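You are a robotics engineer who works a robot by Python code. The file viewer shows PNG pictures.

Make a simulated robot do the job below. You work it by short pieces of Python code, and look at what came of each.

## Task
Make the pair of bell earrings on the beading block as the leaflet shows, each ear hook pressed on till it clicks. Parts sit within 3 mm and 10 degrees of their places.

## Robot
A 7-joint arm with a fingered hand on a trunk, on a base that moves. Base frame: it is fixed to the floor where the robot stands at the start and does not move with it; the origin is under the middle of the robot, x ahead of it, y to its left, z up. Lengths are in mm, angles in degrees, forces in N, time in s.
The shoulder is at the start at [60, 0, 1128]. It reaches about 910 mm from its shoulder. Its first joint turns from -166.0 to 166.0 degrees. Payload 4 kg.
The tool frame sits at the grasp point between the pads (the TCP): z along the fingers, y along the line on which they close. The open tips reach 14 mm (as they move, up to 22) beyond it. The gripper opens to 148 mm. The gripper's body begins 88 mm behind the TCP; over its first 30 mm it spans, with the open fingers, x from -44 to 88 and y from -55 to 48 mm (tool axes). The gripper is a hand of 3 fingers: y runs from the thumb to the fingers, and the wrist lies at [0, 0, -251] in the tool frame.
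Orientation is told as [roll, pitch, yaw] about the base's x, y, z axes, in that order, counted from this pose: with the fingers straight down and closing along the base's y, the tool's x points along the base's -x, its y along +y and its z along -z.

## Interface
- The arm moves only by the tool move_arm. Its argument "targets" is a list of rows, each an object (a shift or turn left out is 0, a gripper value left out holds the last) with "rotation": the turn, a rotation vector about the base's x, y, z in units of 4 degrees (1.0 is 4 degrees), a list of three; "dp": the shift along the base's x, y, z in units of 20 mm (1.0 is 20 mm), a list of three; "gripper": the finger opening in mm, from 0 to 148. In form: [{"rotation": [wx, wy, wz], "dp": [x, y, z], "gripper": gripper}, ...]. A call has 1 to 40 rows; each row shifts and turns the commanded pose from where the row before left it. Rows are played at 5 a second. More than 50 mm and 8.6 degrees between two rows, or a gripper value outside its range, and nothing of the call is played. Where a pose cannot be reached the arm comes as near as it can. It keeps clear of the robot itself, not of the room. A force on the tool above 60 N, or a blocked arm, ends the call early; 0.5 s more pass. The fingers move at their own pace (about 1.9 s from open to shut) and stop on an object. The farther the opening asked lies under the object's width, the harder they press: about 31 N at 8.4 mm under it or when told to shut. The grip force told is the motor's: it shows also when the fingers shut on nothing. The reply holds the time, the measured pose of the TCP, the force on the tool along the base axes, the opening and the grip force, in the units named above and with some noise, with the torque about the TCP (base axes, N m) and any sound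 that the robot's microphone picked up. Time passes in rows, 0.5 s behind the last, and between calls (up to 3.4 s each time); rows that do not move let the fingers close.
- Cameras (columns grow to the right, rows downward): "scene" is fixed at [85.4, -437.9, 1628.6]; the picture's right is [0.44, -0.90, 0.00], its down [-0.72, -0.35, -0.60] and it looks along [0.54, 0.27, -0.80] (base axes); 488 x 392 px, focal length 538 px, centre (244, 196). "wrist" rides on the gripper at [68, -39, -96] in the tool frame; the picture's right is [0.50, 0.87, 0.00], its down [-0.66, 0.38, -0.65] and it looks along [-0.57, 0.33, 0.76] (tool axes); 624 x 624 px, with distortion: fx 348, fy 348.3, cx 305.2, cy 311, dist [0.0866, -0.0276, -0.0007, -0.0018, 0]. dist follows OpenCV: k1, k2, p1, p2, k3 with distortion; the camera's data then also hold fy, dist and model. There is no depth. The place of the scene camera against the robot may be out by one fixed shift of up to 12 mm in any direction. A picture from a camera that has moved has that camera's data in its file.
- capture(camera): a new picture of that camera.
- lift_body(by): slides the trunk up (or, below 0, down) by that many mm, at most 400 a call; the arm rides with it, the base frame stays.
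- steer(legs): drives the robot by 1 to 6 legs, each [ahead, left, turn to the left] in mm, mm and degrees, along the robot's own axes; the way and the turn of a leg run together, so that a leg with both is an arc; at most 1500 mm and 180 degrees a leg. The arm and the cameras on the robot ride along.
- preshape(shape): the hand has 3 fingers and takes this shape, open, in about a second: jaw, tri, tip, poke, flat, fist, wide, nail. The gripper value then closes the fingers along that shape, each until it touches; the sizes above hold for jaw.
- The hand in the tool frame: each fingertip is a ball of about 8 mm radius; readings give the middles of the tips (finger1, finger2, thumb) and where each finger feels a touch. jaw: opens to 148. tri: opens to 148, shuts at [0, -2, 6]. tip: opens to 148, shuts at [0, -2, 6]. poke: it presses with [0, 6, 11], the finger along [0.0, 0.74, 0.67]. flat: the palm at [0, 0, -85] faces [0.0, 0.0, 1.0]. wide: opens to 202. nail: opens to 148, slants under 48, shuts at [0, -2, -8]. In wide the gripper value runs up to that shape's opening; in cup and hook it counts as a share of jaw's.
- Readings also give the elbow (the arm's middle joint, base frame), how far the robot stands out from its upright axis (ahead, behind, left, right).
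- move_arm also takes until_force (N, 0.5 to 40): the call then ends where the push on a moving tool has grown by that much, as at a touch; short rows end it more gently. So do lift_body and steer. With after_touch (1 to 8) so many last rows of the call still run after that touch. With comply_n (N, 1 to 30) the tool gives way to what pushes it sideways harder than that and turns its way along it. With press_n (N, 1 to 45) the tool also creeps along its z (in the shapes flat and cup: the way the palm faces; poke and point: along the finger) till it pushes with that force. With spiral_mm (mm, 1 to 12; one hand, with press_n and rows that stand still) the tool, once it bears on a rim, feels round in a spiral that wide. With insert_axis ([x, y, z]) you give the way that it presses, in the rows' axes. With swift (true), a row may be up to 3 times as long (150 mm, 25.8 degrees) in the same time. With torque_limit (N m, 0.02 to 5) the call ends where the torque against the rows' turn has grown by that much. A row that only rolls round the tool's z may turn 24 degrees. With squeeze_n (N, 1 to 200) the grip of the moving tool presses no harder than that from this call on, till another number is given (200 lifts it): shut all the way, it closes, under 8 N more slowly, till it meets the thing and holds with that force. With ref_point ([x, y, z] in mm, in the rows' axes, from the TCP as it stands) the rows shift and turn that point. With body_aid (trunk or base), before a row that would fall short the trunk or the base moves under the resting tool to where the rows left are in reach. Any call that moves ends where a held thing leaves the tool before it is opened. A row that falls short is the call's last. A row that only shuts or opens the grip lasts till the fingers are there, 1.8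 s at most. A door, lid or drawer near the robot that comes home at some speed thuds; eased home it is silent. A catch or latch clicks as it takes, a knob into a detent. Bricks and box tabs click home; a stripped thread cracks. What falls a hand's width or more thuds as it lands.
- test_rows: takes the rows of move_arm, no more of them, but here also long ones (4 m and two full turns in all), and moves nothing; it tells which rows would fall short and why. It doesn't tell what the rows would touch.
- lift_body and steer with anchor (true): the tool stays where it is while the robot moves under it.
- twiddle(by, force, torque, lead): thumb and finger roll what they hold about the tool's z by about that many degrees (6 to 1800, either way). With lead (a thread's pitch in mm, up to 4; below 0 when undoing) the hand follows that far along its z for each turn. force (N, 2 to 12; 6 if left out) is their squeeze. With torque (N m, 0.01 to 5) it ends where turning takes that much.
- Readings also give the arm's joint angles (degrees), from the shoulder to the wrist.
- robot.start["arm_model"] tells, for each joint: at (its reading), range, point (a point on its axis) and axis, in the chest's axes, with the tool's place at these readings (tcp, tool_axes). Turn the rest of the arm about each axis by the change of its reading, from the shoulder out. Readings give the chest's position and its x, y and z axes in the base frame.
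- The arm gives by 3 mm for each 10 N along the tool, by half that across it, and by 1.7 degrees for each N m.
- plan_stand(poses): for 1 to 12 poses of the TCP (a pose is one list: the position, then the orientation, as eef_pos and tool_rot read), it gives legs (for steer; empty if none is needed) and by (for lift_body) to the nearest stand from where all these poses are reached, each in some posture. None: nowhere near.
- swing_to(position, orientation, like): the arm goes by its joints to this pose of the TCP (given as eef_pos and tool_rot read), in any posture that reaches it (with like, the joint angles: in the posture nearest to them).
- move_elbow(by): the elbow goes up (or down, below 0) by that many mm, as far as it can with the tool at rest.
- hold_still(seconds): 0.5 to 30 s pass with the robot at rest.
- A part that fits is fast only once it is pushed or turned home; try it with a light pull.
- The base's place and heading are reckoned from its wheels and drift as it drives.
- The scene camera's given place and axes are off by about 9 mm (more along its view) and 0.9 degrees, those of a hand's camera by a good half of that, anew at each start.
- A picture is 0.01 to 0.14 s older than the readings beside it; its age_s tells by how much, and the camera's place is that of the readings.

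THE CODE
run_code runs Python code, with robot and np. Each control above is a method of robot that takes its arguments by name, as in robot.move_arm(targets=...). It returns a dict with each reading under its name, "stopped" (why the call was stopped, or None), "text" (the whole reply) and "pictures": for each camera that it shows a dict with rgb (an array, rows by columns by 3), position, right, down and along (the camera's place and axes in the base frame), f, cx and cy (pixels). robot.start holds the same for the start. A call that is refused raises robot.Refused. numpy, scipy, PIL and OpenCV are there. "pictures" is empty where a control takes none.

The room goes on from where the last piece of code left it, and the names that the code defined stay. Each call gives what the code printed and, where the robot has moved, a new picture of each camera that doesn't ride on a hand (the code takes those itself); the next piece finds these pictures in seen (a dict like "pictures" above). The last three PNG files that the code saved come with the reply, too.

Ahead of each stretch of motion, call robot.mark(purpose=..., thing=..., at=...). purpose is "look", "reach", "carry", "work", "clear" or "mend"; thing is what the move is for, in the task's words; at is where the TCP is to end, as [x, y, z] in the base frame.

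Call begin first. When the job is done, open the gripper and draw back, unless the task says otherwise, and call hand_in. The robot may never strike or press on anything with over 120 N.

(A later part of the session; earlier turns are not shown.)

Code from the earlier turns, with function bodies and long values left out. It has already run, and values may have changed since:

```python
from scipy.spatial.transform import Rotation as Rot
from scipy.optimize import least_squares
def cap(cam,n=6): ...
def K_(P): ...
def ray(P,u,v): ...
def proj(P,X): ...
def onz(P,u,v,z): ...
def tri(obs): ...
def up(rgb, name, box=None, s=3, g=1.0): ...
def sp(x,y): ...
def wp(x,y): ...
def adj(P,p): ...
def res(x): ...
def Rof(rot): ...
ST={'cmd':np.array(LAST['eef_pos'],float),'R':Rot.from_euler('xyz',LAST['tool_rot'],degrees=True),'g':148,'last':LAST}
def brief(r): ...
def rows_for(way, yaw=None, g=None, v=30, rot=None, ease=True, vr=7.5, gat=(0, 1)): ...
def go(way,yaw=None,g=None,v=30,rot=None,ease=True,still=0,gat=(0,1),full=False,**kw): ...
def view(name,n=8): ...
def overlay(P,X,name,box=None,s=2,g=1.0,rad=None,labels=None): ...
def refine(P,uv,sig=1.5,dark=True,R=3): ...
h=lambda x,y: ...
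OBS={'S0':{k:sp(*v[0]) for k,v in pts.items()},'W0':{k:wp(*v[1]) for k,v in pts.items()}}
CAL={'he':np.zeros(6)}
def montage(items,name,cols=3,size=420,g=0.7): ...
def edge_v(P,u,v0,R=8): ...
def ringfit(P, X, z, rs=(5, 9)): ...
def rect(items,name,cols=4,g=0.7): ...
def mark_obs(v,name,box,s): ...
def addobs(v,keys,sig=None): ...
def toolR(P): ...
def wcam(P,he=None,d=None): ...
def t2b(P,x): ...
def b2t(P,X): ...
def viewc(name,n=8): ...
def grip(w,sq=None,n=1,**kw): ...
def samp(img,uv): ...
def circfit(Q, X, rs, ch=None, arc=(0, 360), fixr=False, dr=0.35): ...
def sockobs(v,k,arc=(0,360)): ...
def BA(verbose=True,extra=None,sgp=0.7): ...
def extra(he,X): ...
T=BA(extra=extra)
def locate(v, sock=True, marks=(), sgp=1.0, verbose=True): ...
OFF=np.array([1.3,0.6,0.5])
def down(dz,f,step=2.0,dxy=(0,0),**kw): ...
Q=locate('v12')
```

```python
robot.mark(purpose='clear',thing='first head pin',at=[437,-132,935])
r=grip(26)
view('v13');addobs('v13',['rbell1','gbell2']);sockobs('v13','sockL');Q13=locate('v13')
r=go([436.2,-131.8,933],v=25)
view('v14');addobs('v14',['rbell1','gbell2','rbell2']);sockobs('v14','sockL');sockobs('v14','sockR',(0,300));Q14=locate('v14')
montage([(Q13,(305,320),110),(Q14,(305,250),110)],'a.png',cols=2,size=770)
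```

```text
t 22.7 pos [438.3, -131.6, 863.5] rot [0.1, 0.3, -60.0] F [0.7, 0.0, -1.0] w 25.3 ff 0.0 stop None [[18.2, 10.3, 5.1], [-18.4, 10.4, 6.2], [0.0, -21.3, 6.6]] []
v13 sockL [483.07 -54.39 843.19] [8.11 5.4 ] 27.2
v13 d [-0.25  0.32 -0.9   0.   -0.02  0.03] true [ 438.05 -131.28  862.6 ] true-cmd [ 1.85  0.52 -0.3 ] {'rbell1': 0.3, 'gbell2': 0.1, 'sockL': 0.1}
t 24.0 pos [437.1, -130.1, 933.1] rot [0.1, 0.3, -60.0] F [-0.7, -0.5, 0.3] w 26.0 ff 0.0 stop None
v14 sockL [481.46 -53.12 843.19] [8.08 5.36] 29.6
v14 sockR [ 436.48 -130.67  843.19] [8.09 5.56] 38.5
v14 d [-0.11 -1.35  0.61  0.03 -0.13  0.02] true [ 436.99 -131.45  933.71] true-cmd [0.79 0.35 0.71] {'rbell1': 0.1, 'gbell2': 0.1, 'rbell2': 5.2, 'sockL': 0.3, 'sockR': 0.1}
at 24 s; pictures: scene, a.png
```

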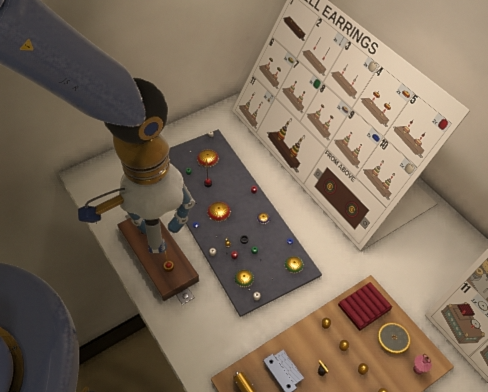

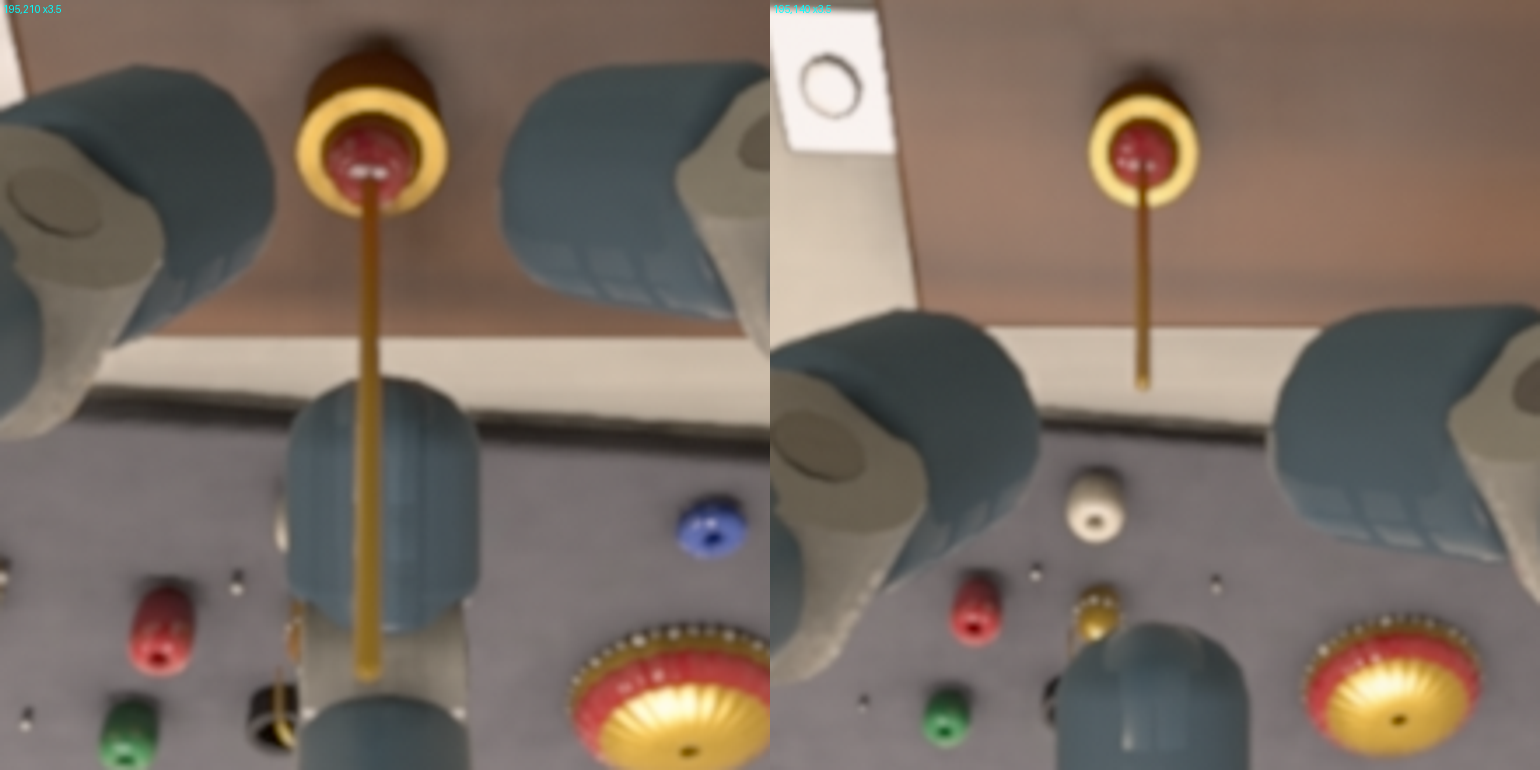

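```python
OBS['v14'].pop('rbell2')
a=refine(Q13,(299.9,401.5),2.5,False,2);b=refine(Q14,(301.1,249.2),1.5,False,2);print(a,b)
X,e=tri([(Q13,a),(Q14,b)]);print('pinR top',X,e)
OBS['v13']['pinRtop']=a;OBS['v14']['pinRtop']=b;CAL['T']['pinRtop']=X
OFF=np.array([1.0,0.5,0.5])
robot.mark(purpose='reach',thing='second head pin',at=[632,-99.5,853])
p=T['pin2ball'][:2]-OFF[:2]
r=go([[600,-105,933],[*p,918],[*p,885]],v=36,still=1)
view('v15');addobs('v15',['pearl3','rbell1','bbell2','blue2','pin2top']);Q=locate('v15')
mark_obs('v15','a.png',(0,0,624,624),2)
montage([(Q,OBS['v15']['pin2top'],10),(Q13,a,10),(Q14,b,10)],'b.png')
```

```text
(298.9375, 402.9375) (299.9375, 250.8125)
pinR top [ 437.26 -133.04  909.23] [0.96, 0.59]
t 26.4 pos [632.7, -100.0, 883.7] rot [0.1, 0.3, -60.0] F [-0.4, 0.7, 0.1] w 26.0 ff 0.1 stop None
v15 d [-0.63  0.62  1.91  0.03 -0.03 -0.07] true [632.07 -99.38 885.61] true-cmd [1.07 0.51 0.61] {'pearl3': 3.4, 'rbell1': 0.5, 'bbell2': 0.5, 'pin2top': 3.3}
at 26 s; pictures: scene, a.png, b.png
```

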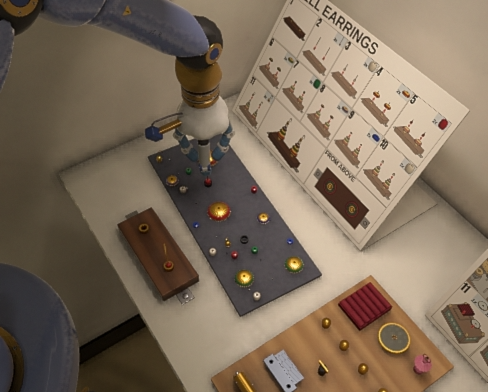

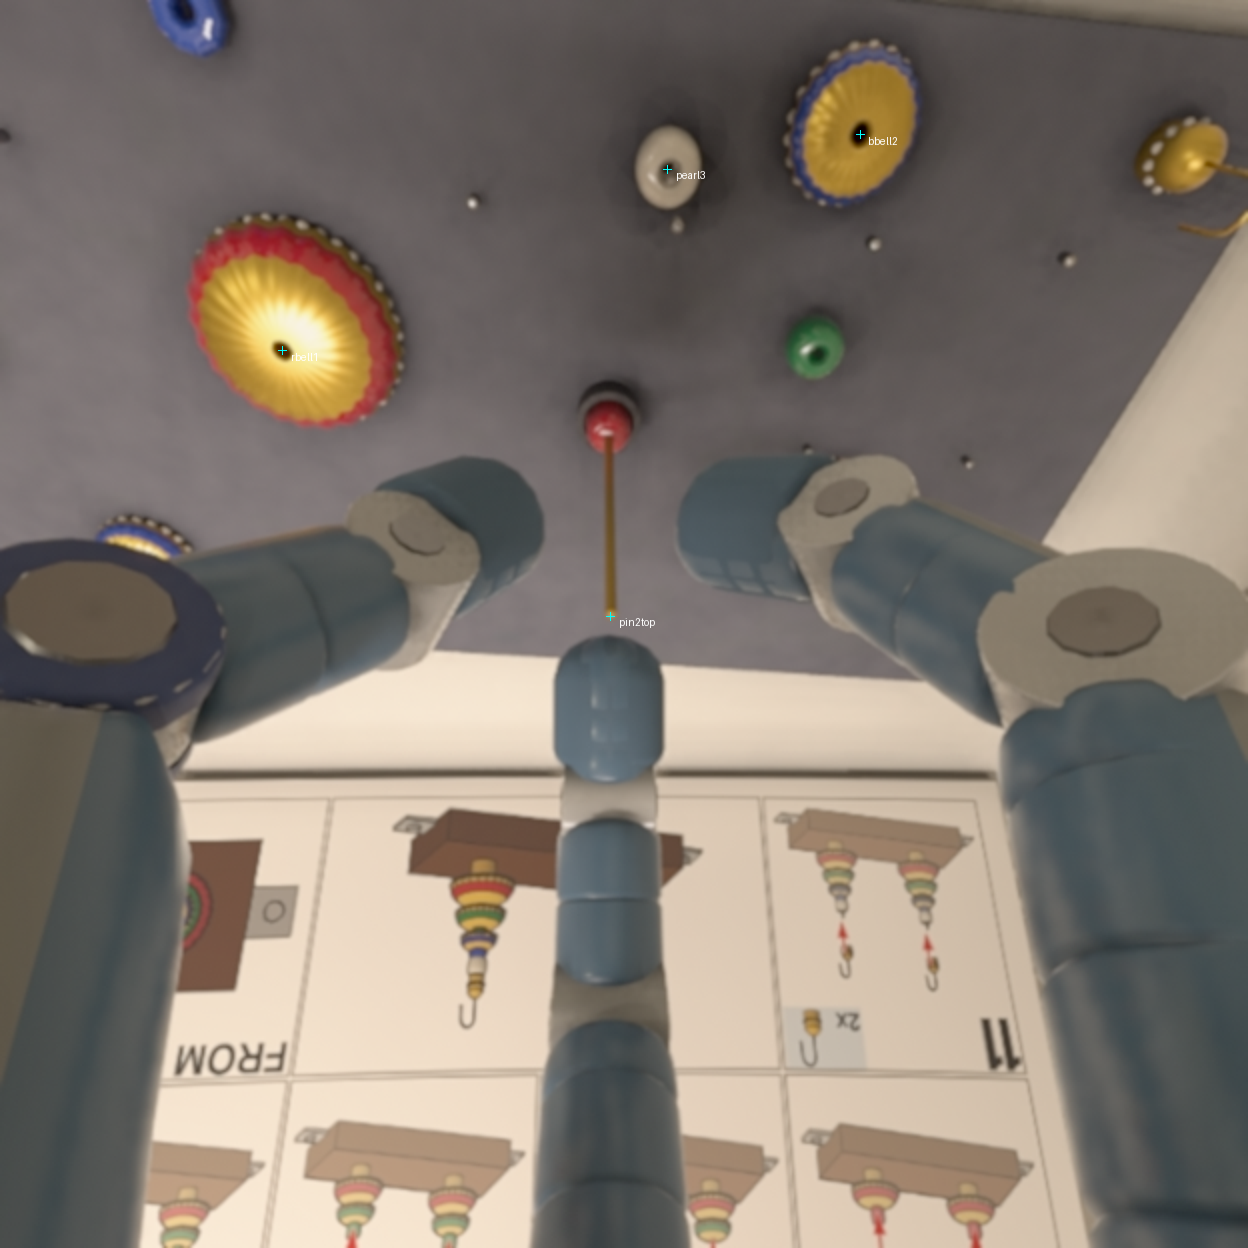

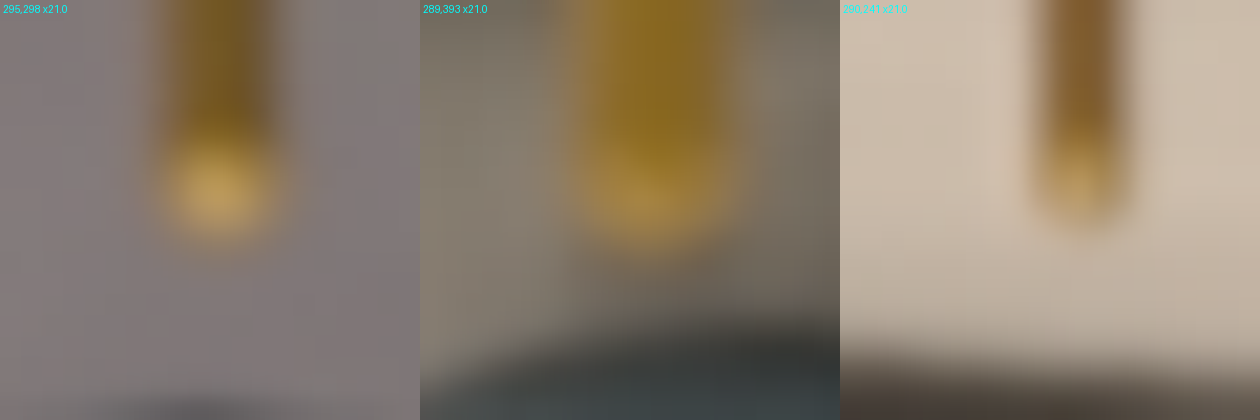

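```python
OBS['v13']['pinRtop']=(299.7,402.0);OBS['v14']['pinRtop']=(301.0,249.4)
X,e=tri([(Q13,OBS['v13']['pinRtop']),(Q14,OBS['v14']['pinRtop'])]);print('pinR top',X,e);CAL['T']['pinRtop']=X
OBS['v15'].pop('pearl3');OBS['v15']['pin2top']=(304.9,306.6)
X=onz(Q,304.9,306.6,895.3);print(X,b2t(Q,X))
hb=onz(Q,*h(609,427),829.46);print(hb,b2t(Q,hb))
d=(X+hb)[:2]/2-Q['eef'][:2];print(d)
if np.linalg.norm(d)<3:
    r=go([ST['cmd'][0]+d[0],ST['cmd'][1]+d[1],852.8],v=14)
    Qa=viewc('v16',4)
    r=grip(0,10,2)
    Qb=viewc('v17',4)
    montage([(Qa,(305,310),110),(Qb,(305,310),110)],'a.png',cols=2,size=770)
```

```text
pinR top [ 436.69 -132.36  909.53] [0.48, 0.29]
[633.02 -99.8  895.3 ] [-0.79  0.64 -9.69]
[632.41 -99.15 829.46] [-0.24  0.28 56.15]
[ 0.65 -0.09]
t 27.3 pos [633.0, -100.2, 852.2] rot [0.0, 0.3, -60.0] F [-0.5, 0.3, -0.2] w 26.0 ff 0.0 stop None
t 29.0 pos [632.9, -100.3, 852.5] rot [0.1, 0.3, -60.0] F [0.1, -0.6, -0.2] w 0.0 ff 9.9 stop None [[4.8, 2.7, 4.0], [-4.7, 1.8, 5.7], [0.2, -3.2, 3.5]] []
at 29 s; pictures: scene, a.png
```

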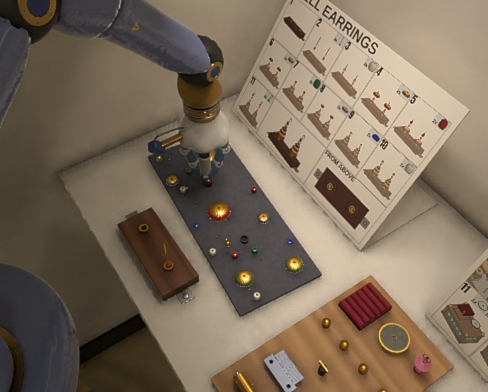

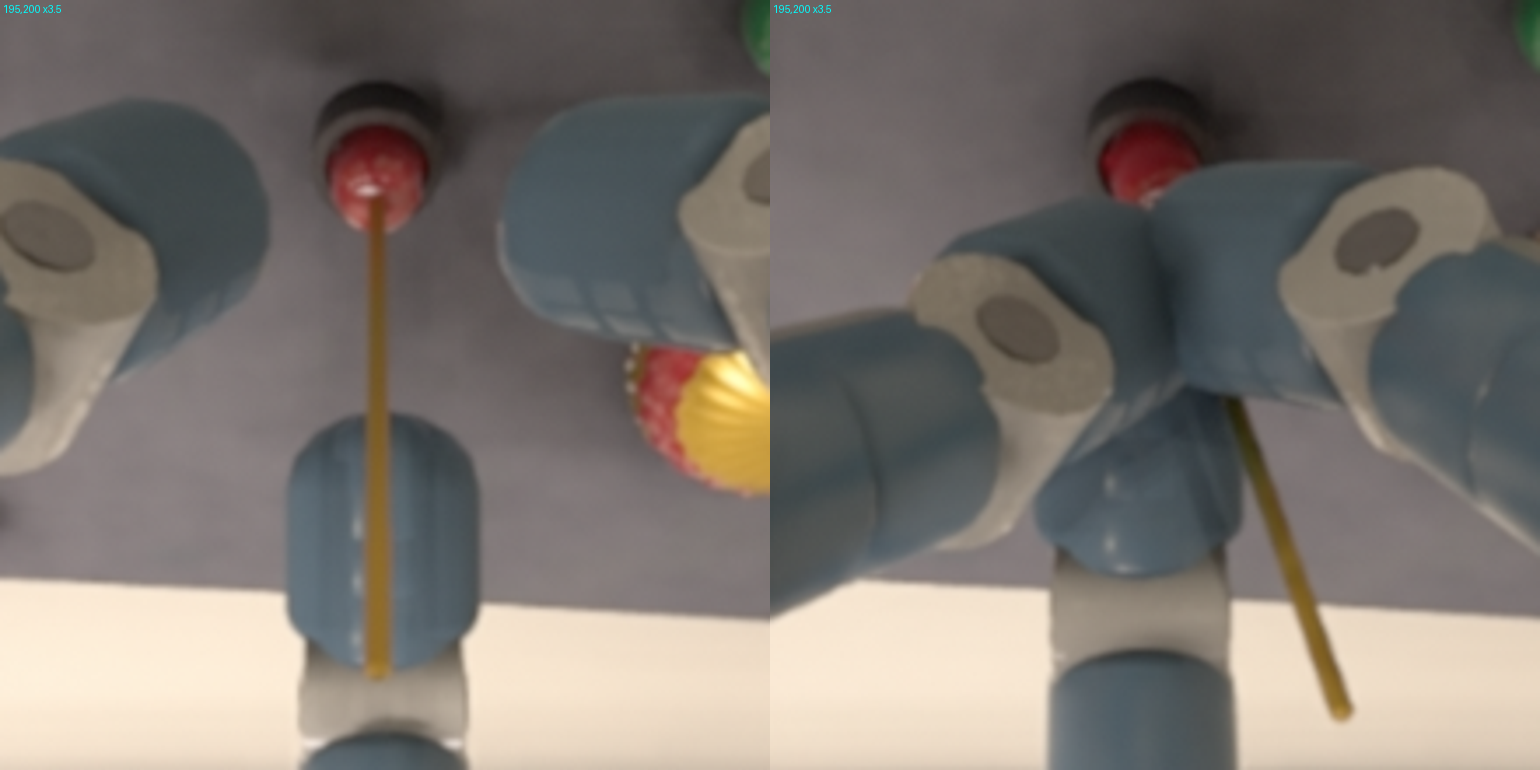

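```python
robot.mark(purpose='mend',thing='second head pin',at=[632.7,-99.5,853])
r=grip(26,8)
Qa=viewc('v18',6)
montage([(Qa,(305,310),130)],'a.png',cols=1,size=910)
```

```text
t 30.0 pos [632.9, -100.3, 852.5] rot [0.1, 0.3, -60.0] F [0.4, 1.3, 0.2] w 26.2 ff 0.2 stop None [[18.1, 11.0, 6.6], [-17.3, 9.7, 5.8], [0.1, -20.5, 6.0]] []
at 30 s; pictures: scene, a.png
```

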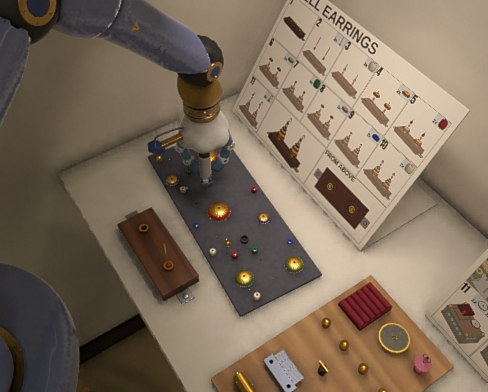

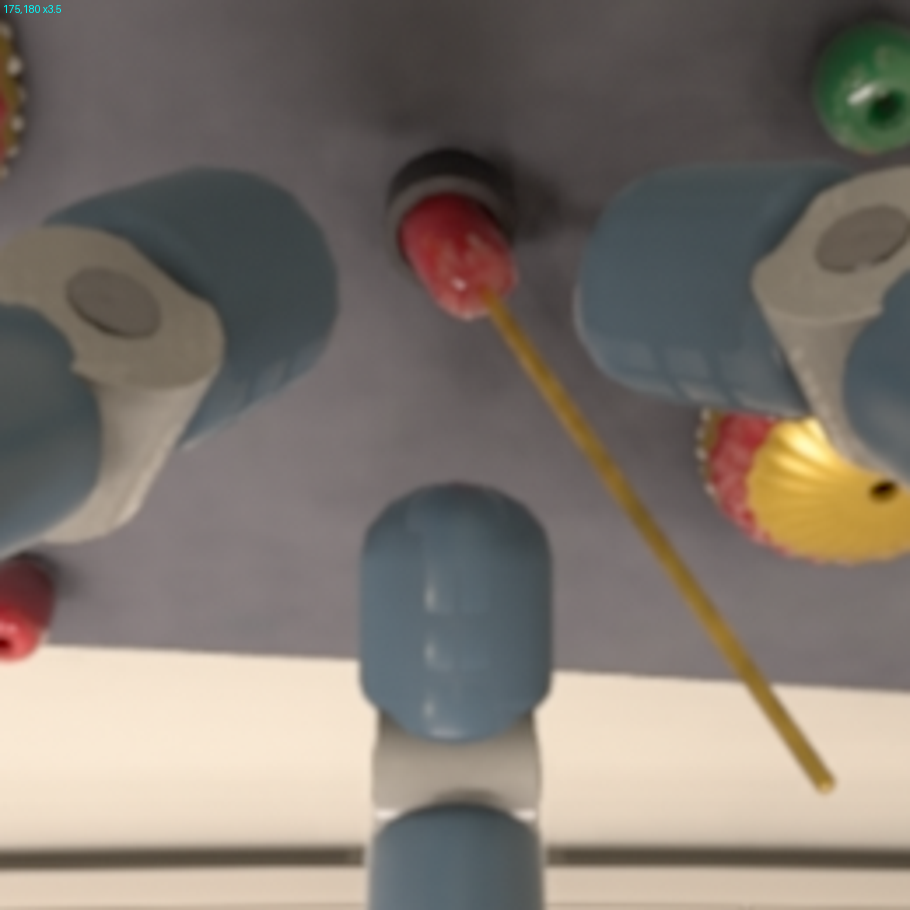

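```python
Qa=viewc('v19',6);S=cap('scene')
montage([(Qa,(305,310),130),(S,(208,175),30)],'a.png',cols=2,size=780)
```

```text
at 30 s; pictures: a.png
```

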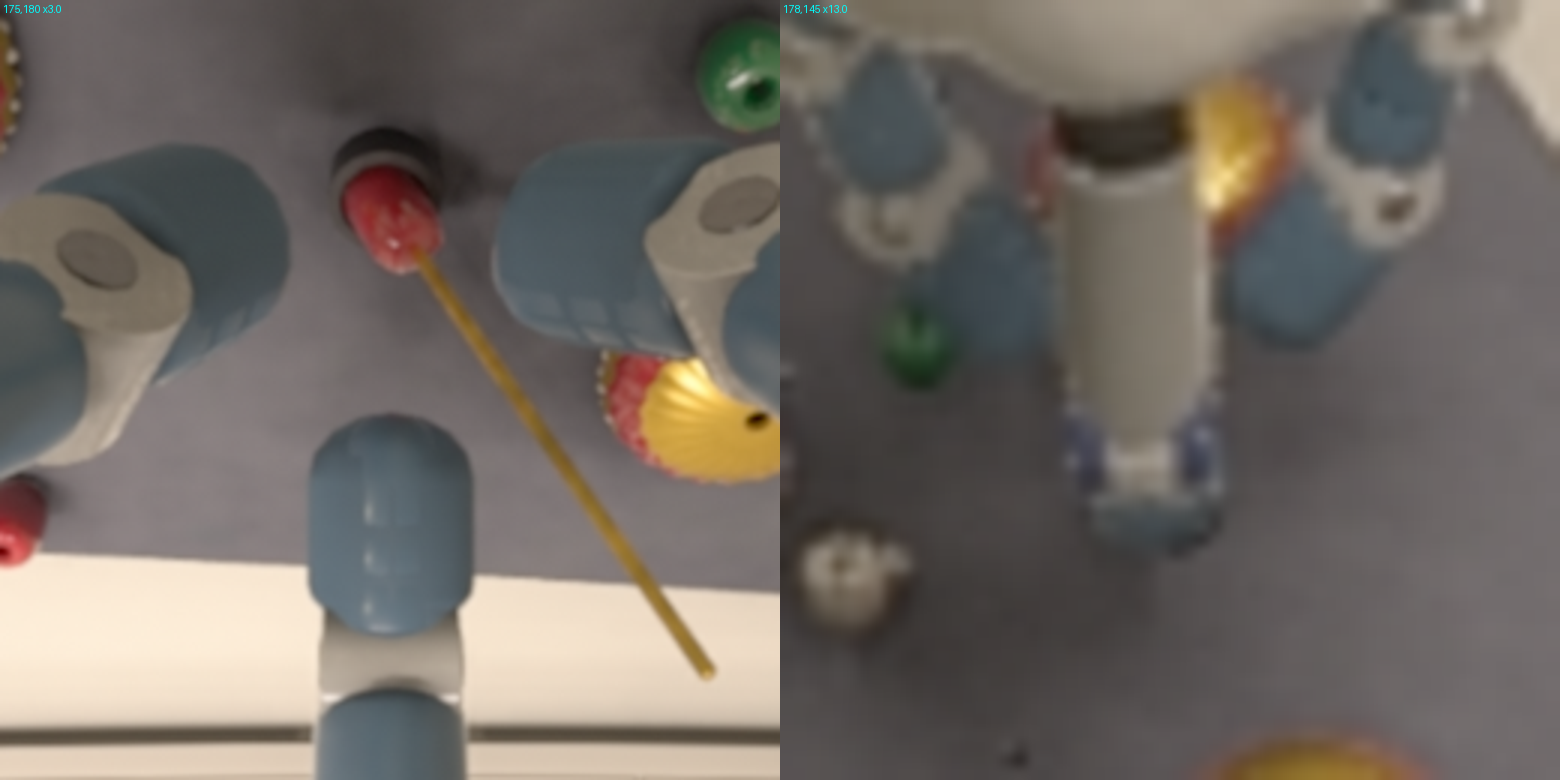

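```python
ax=np.array([632.6,-99.4])
for v in ('v16','v19'):
    addobs(v,['rbell1','bbell2','rbell2']); 
    if v=='v16': print(OBS[v])
    OBS[v].pop('rbell2',None); locate(v)
Q16=CAL['C']['v16'];Q19=CAL['C']['v19']
def on_axis(Q,uv,xy):
    d=ray(Q,*uv);t=np.dot(np.array(xy)-Q['position'][:2],d[:2])/np.dot(d[:2],d[:2]);return Q['position']+t*d
top=on_axis(Q16,(302.3,391.2),ax);base=on_axis(Q16,(302.2,256.6),ax);print(top,base)
c,r_,s=circfit(Q19,np.array([*ax,824.5]),[(7.4,1)],None,(80,220),True);print('holder',c)
L=top[2]-base[2]
for zp in (821,824,827):
    piv=np.array([*ax,zp])
    def f(p):
        a=Rot.from_rotvec([p[0],p[1],0]).apply([0,0,1.]);o=piv+[p[2],p[3],0]
        return np.concatenate([proj(Q19,o+a*(base[2]-zp))[0]-(313.5,263.8),proj(Q19,o+a*(top[2]-zp))[0]-(410.2,403.8)])
    o=least_squares(f,[-.3,.3,0,0]);p=o.x;a=Rot.from_rotvec([p[0],p[1],0]).apply([0,0,1.]);O=piv+[p[2],p[3],0]
    print(zp,'lean',np.degrees(np.arccos(a[2])),'az',np.degrees(np.arctan2(a[1],a[0])),'shift',p[2:],'at 847',O+a*(847-zp)/a[2]-[*ax,0])
print(Q19['eef'],ST['cmd'])
```

```text
{'rbell1': (104.9375, 209.6875), 'bbell2': (458.9375, 81.3125), 'rbell2': (426.5625, 320.3125)}
v16 d [-0.13  1.24  0.57  0.01 -0.   -0.11] true [632.87 -98.96 852.77] true-cmd [ 1.23  1.02 -0.03] {'rbell1': 0.2, 'bbell2': 0.2}
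v19 d [-0.09  1.22  0.68  0.01 -0.   -0.05] true [632.81 -99.08 853.18] true-cmd [1.17 0.9  0.38] {'rbell1': 0.2, 'bbell2': 0.1}
[632.45 -99.67 896.19] [632.53 -99.52 834.1 ]
holder [ 633.9  -100.16  824.5 ]
821 lean 34.98686571155685 az 26.41836613440855 shift [ 0.42 -2.02] at 847 [ 16.72   6.07 847.  ]
824 lean 35.53235217952682 az 25.982421124038193 shift [ 1.38 -1.18] at 847 [ 16.14   6.02 847.  ]
827 lean 36.10051566268636 az 25.53047339388243 shift [ 2.36 -0.32] at 847 [ 15.52   5.96 847.  ]
[632.81 -99.08 853.18] [631.64 -99.98 852.8 ]
at 30 s; pictures: none, as the robot has not moved
```

```python
r=go(ST['cmd']+[14.7,5.2,0],v=8)
Qa=viewc('v20',4)
rows=[{'gripper':w} for w in (20,15,11,7,3.5)]
r=robot.move_arm(targets=rows,squeeze_n=3);ST['last']=r;ST['g']=3.5;print(brief(r),r['fingertips'],r.get('touch'))
Qb=viewc('v21',4)
montage([(Qa,(305,310),130),(Qb,(305,310),130)],'a.png',cols=2,size=780)
```

```text
t 31.0 pos [649.4, -94.0, 851.8] rot [0.0, 0.3, -60.1] F [-0.3, 0.6, 0.1] w 26.3 ff 0.1 stop None
t 35.1 pos [649.5, -94.0, 851.8] rot [0.2, 0.2, -60.0] F [-0.6, 0.2, 0.4] w 5.2 ff 2.9 stop None [[7.1, 3.7, 5.3], [-7.1, 4.4, 5.1], [0.1, -7.9, 4.9]] [[1.0, 1.3, 3.8], [-1.3, 0.0, 2.8], [0.5, -2.0, 8.2]]
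at 35 s; pictures: scene, a.png
```

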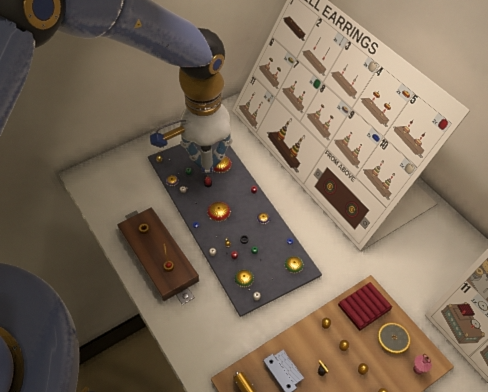

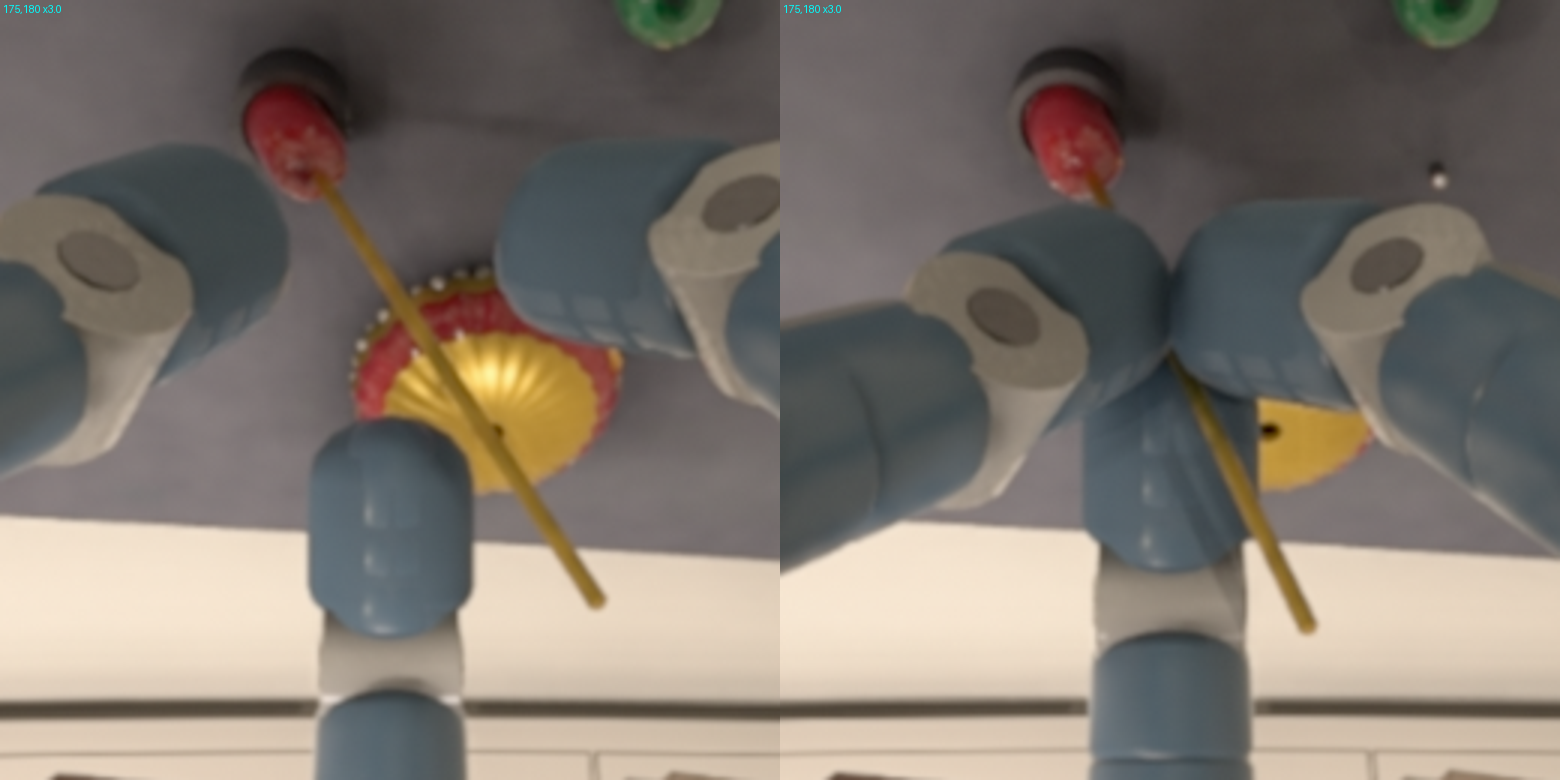

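```python
c=ST['cmd'].copy()
r=go([c+[-7.5,-2.7,1.6],c+[-15.0,-5.4,2.0]],v=4);print(r['fingertips'],r.get('touch'))
Qb=viewc('v22',4)
montage([(Qb,(305,310),130)],'a.png',cols=1,size=780)
```

```text
t 36.8 pos [632.6, -100.1, 856.1] rot [0.2, 0.2, -60.0] F [0.3, -0.2, 0.3] w 3.6 ff 1.1 stop None
[[7.5, 4.4, 4.2], [-7.1, 4.4, 5.1], [0.1, -7.9, 4.9]] [[1.0, 1.2, 4.8], [-1.5, 0.9, 5.2], [0.0, -0.5, 5.4]]
at 37 s; pictures: scene, a.png
```

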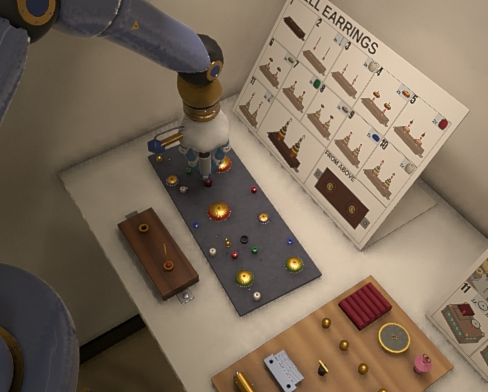

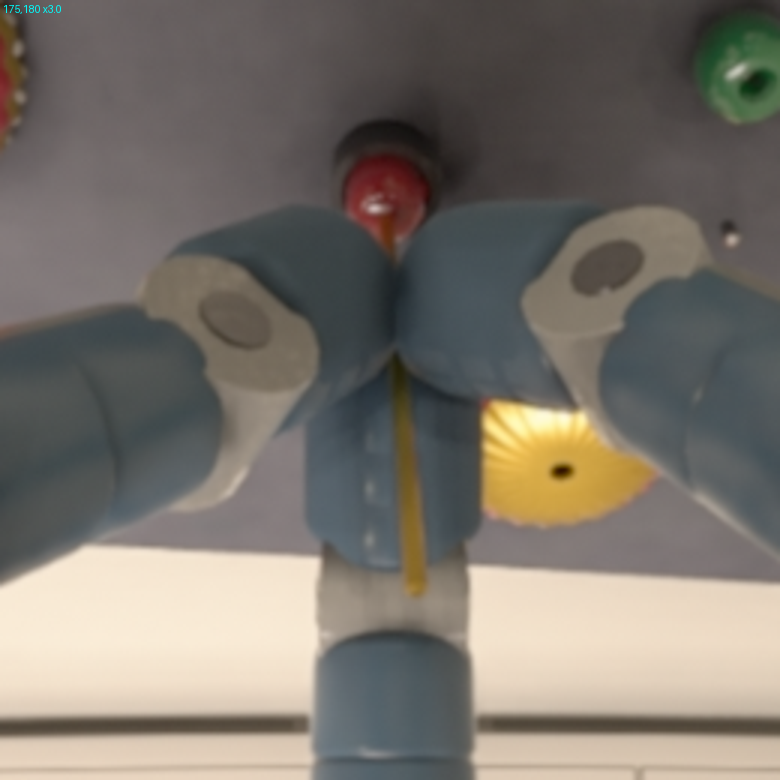

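```python
r=grip(0,4,1)
Qb=viewc('v23',4)
ok=r.get('touch') is not None and all(t is not None for t in r['touch'])
print(r.get('touch'))
if ok:
    robot.mark(purpose='carry',thing='second head pin',at=[482,-54.4,866])
    c=ST['cmd'].copy();p=T['sockL'][:2]-[1.2,0.6]+[0.2,0.5]
    r=go(c+[0,0,22],v=10)
    r=go([c+[-8,2,42],[p[0]+12,p[1]-4,897],[*p,886]],v=30,still=1);print(r['fingertips'],r.get('touch'))
    view('v24');addobs('v24',['rbell1','bbell2']);sockobs('v24','sockR',(60,300));sockobs('v24','sockL',(60,240));Q=locate('v24');print(b2t(Q,T['sockL']))
    montage([(Qb,(305,310),110),(Q,(305,310),110),(Q,(305,240),45)],'a.png',cols=3,size=560)
    up(Q['rgb'],'b.png',s=2)
```

```text
t 37.2 pos [632.5, -100.0, 856.0] rot [0.2, 0.2, -60.0] F [0.8, 0.5, 0.4] w 5.4 ff 4.0 stop None [[6.6, 4.2, 4.7], [-6.4, 3.3, 4.0], [0.1, -7.9, 4.9]] ['touch: [[1.7, 0.6, 4.5], [-1.2, 0.0, 5.2], [0.5, -1.8, 5.4]]']
[[1.7, 0.6, 4.5], [-1.2, 0.0, 5.2], [0.5, -1.8, 5.4]]
t 38.2 pos [632.3, -99.8, 877.8] rot [0.2, 0.2, -60.0] F [-0.6, 0.0, 0.6] w 5.0 ff 4.2 stop None
t 40.1 pos [483.1, -53.3, 884.2] rot [0.0, -0.1, -60.1] F [-0.8, 0.1, 0.2] w 4.3 ff 4.4 stop None
[[5.6, 4.2, 4.7], [-6.0, 5.3, 4.0], [0.8, -7.0, 4.8]] [[1.4, 1.0, 3.8], [-1.5, 0.0, 4.3], [0.5, -0.1, 4.4]]
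v24 sockR [ 436.75 -130.63  843.19] [8.09 5.81] 25.0
v24 sockL [481.39 -53.31 843.19] [8.04 5.49] 34.7
v24 d [-0.14 -0.52  1.24  0.01 -0.01  0.02] true [482.96 -53.82 885.44] true-cmd [ 2.06  0.66 -0.56] {'rbell1': 0.2, 'bbell2': 6.1, 'sockR': 0.2, 'sockL': 0.5}
[ 0.09 -1.19 42.25]
at 40 s; pictures: scene, a.png, b.png
```

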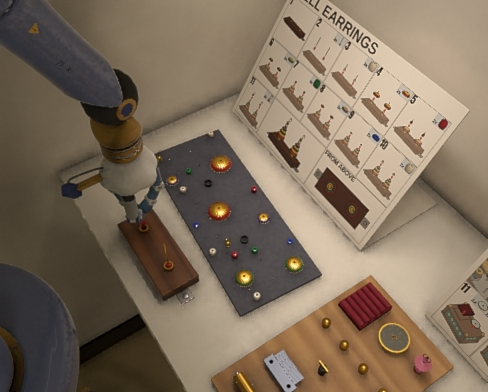

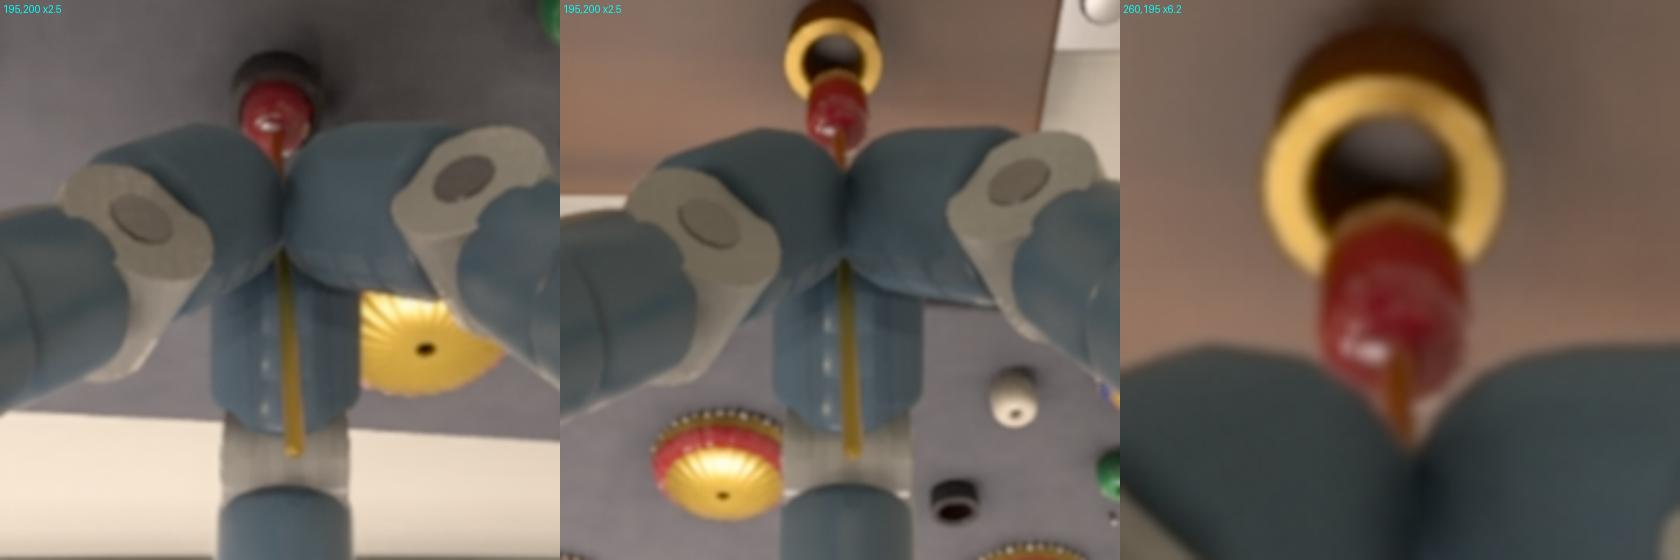

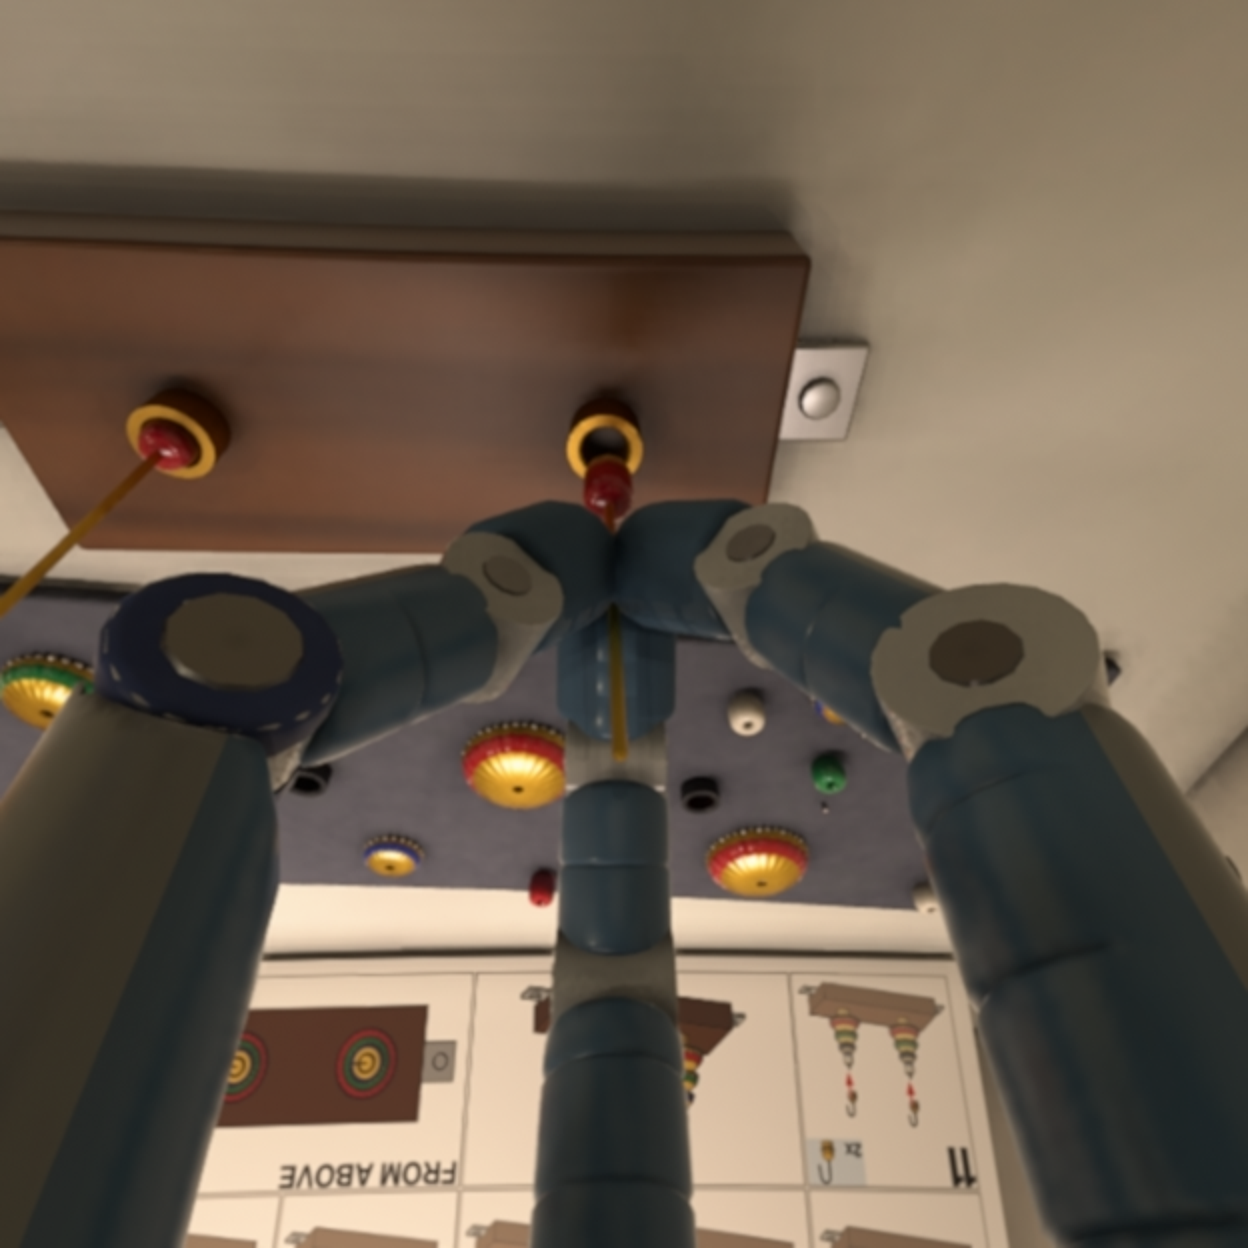

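```python
Q=CAL['C']['v24']
rb=ray(Q,303.9,250.5);rt=ray(Q,309.6,377.1);fw=toolR(Q)@np.array([-.866,.5,0])
def f(p):
    B=Q['position']+p[0]*rb;Tp=Q['position']+p[1]*rt;b=b2t(Q,B);t=b2t(Q,Tp);g=b+(t-b)*(b[2]-4.5)/(b[2]-t[2])
    return [np.linalg.norm(B-Tp)-62.1,(g[:2]-[0,0.2])@np.array([-.866,.5])]
p=least_squares(f,[140,90]).x;B=Q['position']+p[0]*rb;Tp=Q['position']+p[1]*rt;H=B+(B-Tp)/62.1*10
print(b2t(Q,B),b2t(Q,Tp),b2t(Q,H));d=(T['sockL']-H)[:2];print(d)
if np.linalg.norm(d)<2:
    r=go(ST['cmd']+[d[0],d[1],-3],v=5)
    r=down(20,2.0,2.5)
    view('v25');addobs('v25',['rbell1','rbell2']);sockobs('v25','sockR',(60,300));Q=locate('v25');print(b2t(Q,T['sockL']))
    montage([(Q,(305,260),45),(Q,(305,310),110)],'a.png',cols=2,size=720)
```

```text
[-0.13  0.01 23.18] [  0.55   1.08 -38.91] [-0.24 -0.16 33.18]
[-1.06 -0.24]
t 40.8 pos [481.7, -54.5, 882.1] rot [0.0, 0.0, -60.1] F [0.5, 0.1, 0.2] w 4.3 ff 4.1 stop None
t 42.9 pos [481.5, -53.6, 866.0] rot [0.0, 0.0, -60.1] F [-0.5, 0.8, -0.4] w 3.6 ff 3.9 stop stopped in row 8: the force on the tool changed by as muc
['fingertips: [[6.0, 5.0, 4.8], [-5.6, 5.8, 5.0], [0.8, -7.0, 4.8]]', 'touch: [[1.2, 1.0, 4.8], [-0.8, 1.2, 5.2], [-0.5, 0.7, 4.9]]']
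v25 sockR [ 436.51 -130.71  843.19] [8.11 5.81] 22.8
v25 d [ 0.27 -1.3   0.03 -0.02  0.02 -0.01] true [481.77 -54.9  866.03] true-cmd [ 1.93 -0.17  0.53] {'rbell1': 1.6, 'rbell2': 0.6, 'sockR': 0.1}
[ 0.36  0.4  22.83]
at 43 s; pictures: scene, a.png
```

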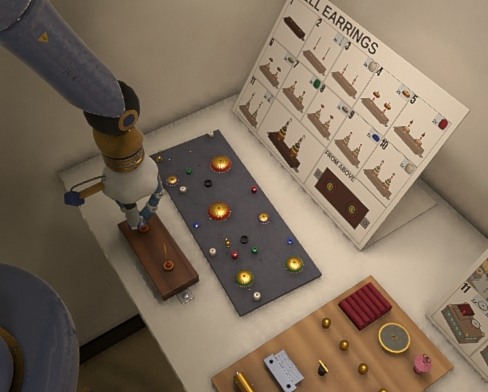

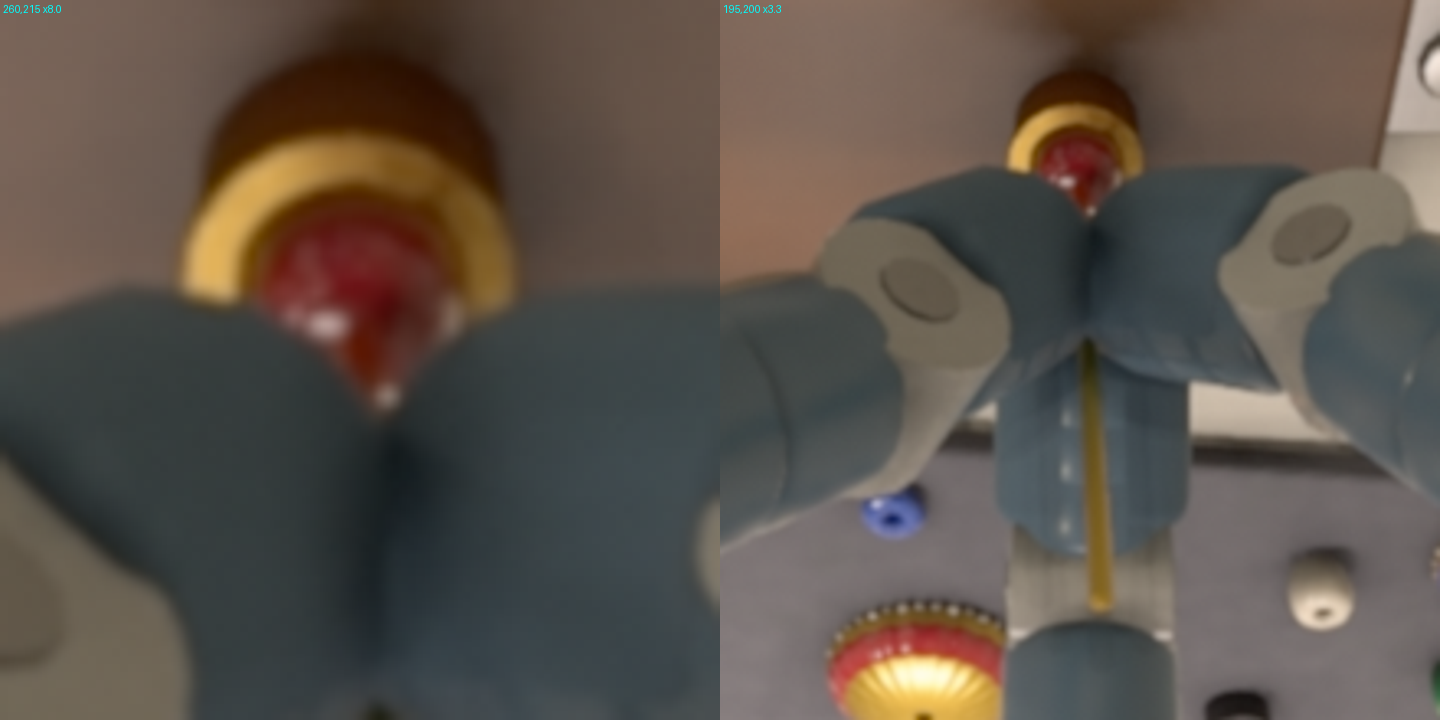

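```python
robot.mark(purpose='clear',thing='second head pin',at=[482,-54.4,933])
r=grip(26,8)
view('v26');addobs('v26',['rbell1','rbell2','bbell1']);sockobs('v26','sockR',(60,300));sockobs('v26','sockL',(0,300));Q26=locate('v26')
r=go([ST['cmd'][0],ST['cmd'][1],933],v=25)
view('v27');addobs('v27',['rbell1','rbell2','bbell1']);sockobs('v27','sockR',(60,300));sockobs('v27','sockL',(0,300));Q27=locate('v27')
XL=T['sockL']+[0,0,66]
montage([(Q26,XL,15),(Q27,XL,15),(Q27,CAL['T']['pinRtop'],15)],'a.png')
mark_obs('v27','b.png',(0,0,624,624),2)
```

```text
t 44.3 pos [481.5, -53.5, 866.1] rot [0.0, 0.0, -60.1] F [0.4, 0.4, 0.5] w 25.1 ff 0.1 stop None [[18.7, 10.0, 6.0], [-18.1, 9.8, 5.7], [0.0, -20.9, 6.6]] []
v26 sockR [ 436.47 -130.6   843.19] [8.09 5.8 ] 23.0
v26 sockL [481.1  -53.54 843.19] [8.05 5.63] 37.4
v26 d [ 0.22 -0.51  1.   -0.04  0.02  0.  ] true [481.72 -54.01 867.1 ] true-cmd [1.88 0.72 1.6 ] {'rbell1': 0.5, 'rbell2': 2.3, 'bbell1': 0.6, 'sockR': 0.3, 'sockL': 0.2}
t 45.6 pos [479.8, -53.8, 935.1] rot [0.0, 0.0, -60.1] F [0.2, -0.2, 0.3] w 25.2 ff 0.0 stop None
v27 sockR [ 436.16 -131.56  843.19] [8.18 5.76] 30.7
v27 sockL [480.99 -54.06 843.19] [8.14 5.53] 39.2
v27 d [ 0.61 -0.13  0.61 -0.02  0.01  0.03] true [480.41 -53.93 935.71] true-cmd [0.57 0.8  2.71] {'rbell1': 0.2, 'rbell2': 2.6, 'bbell1': 0.4, 'sockR': 0.3, 'sockL': 0.2}
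at 46 s; pictures: scene, a.png, b.png
```

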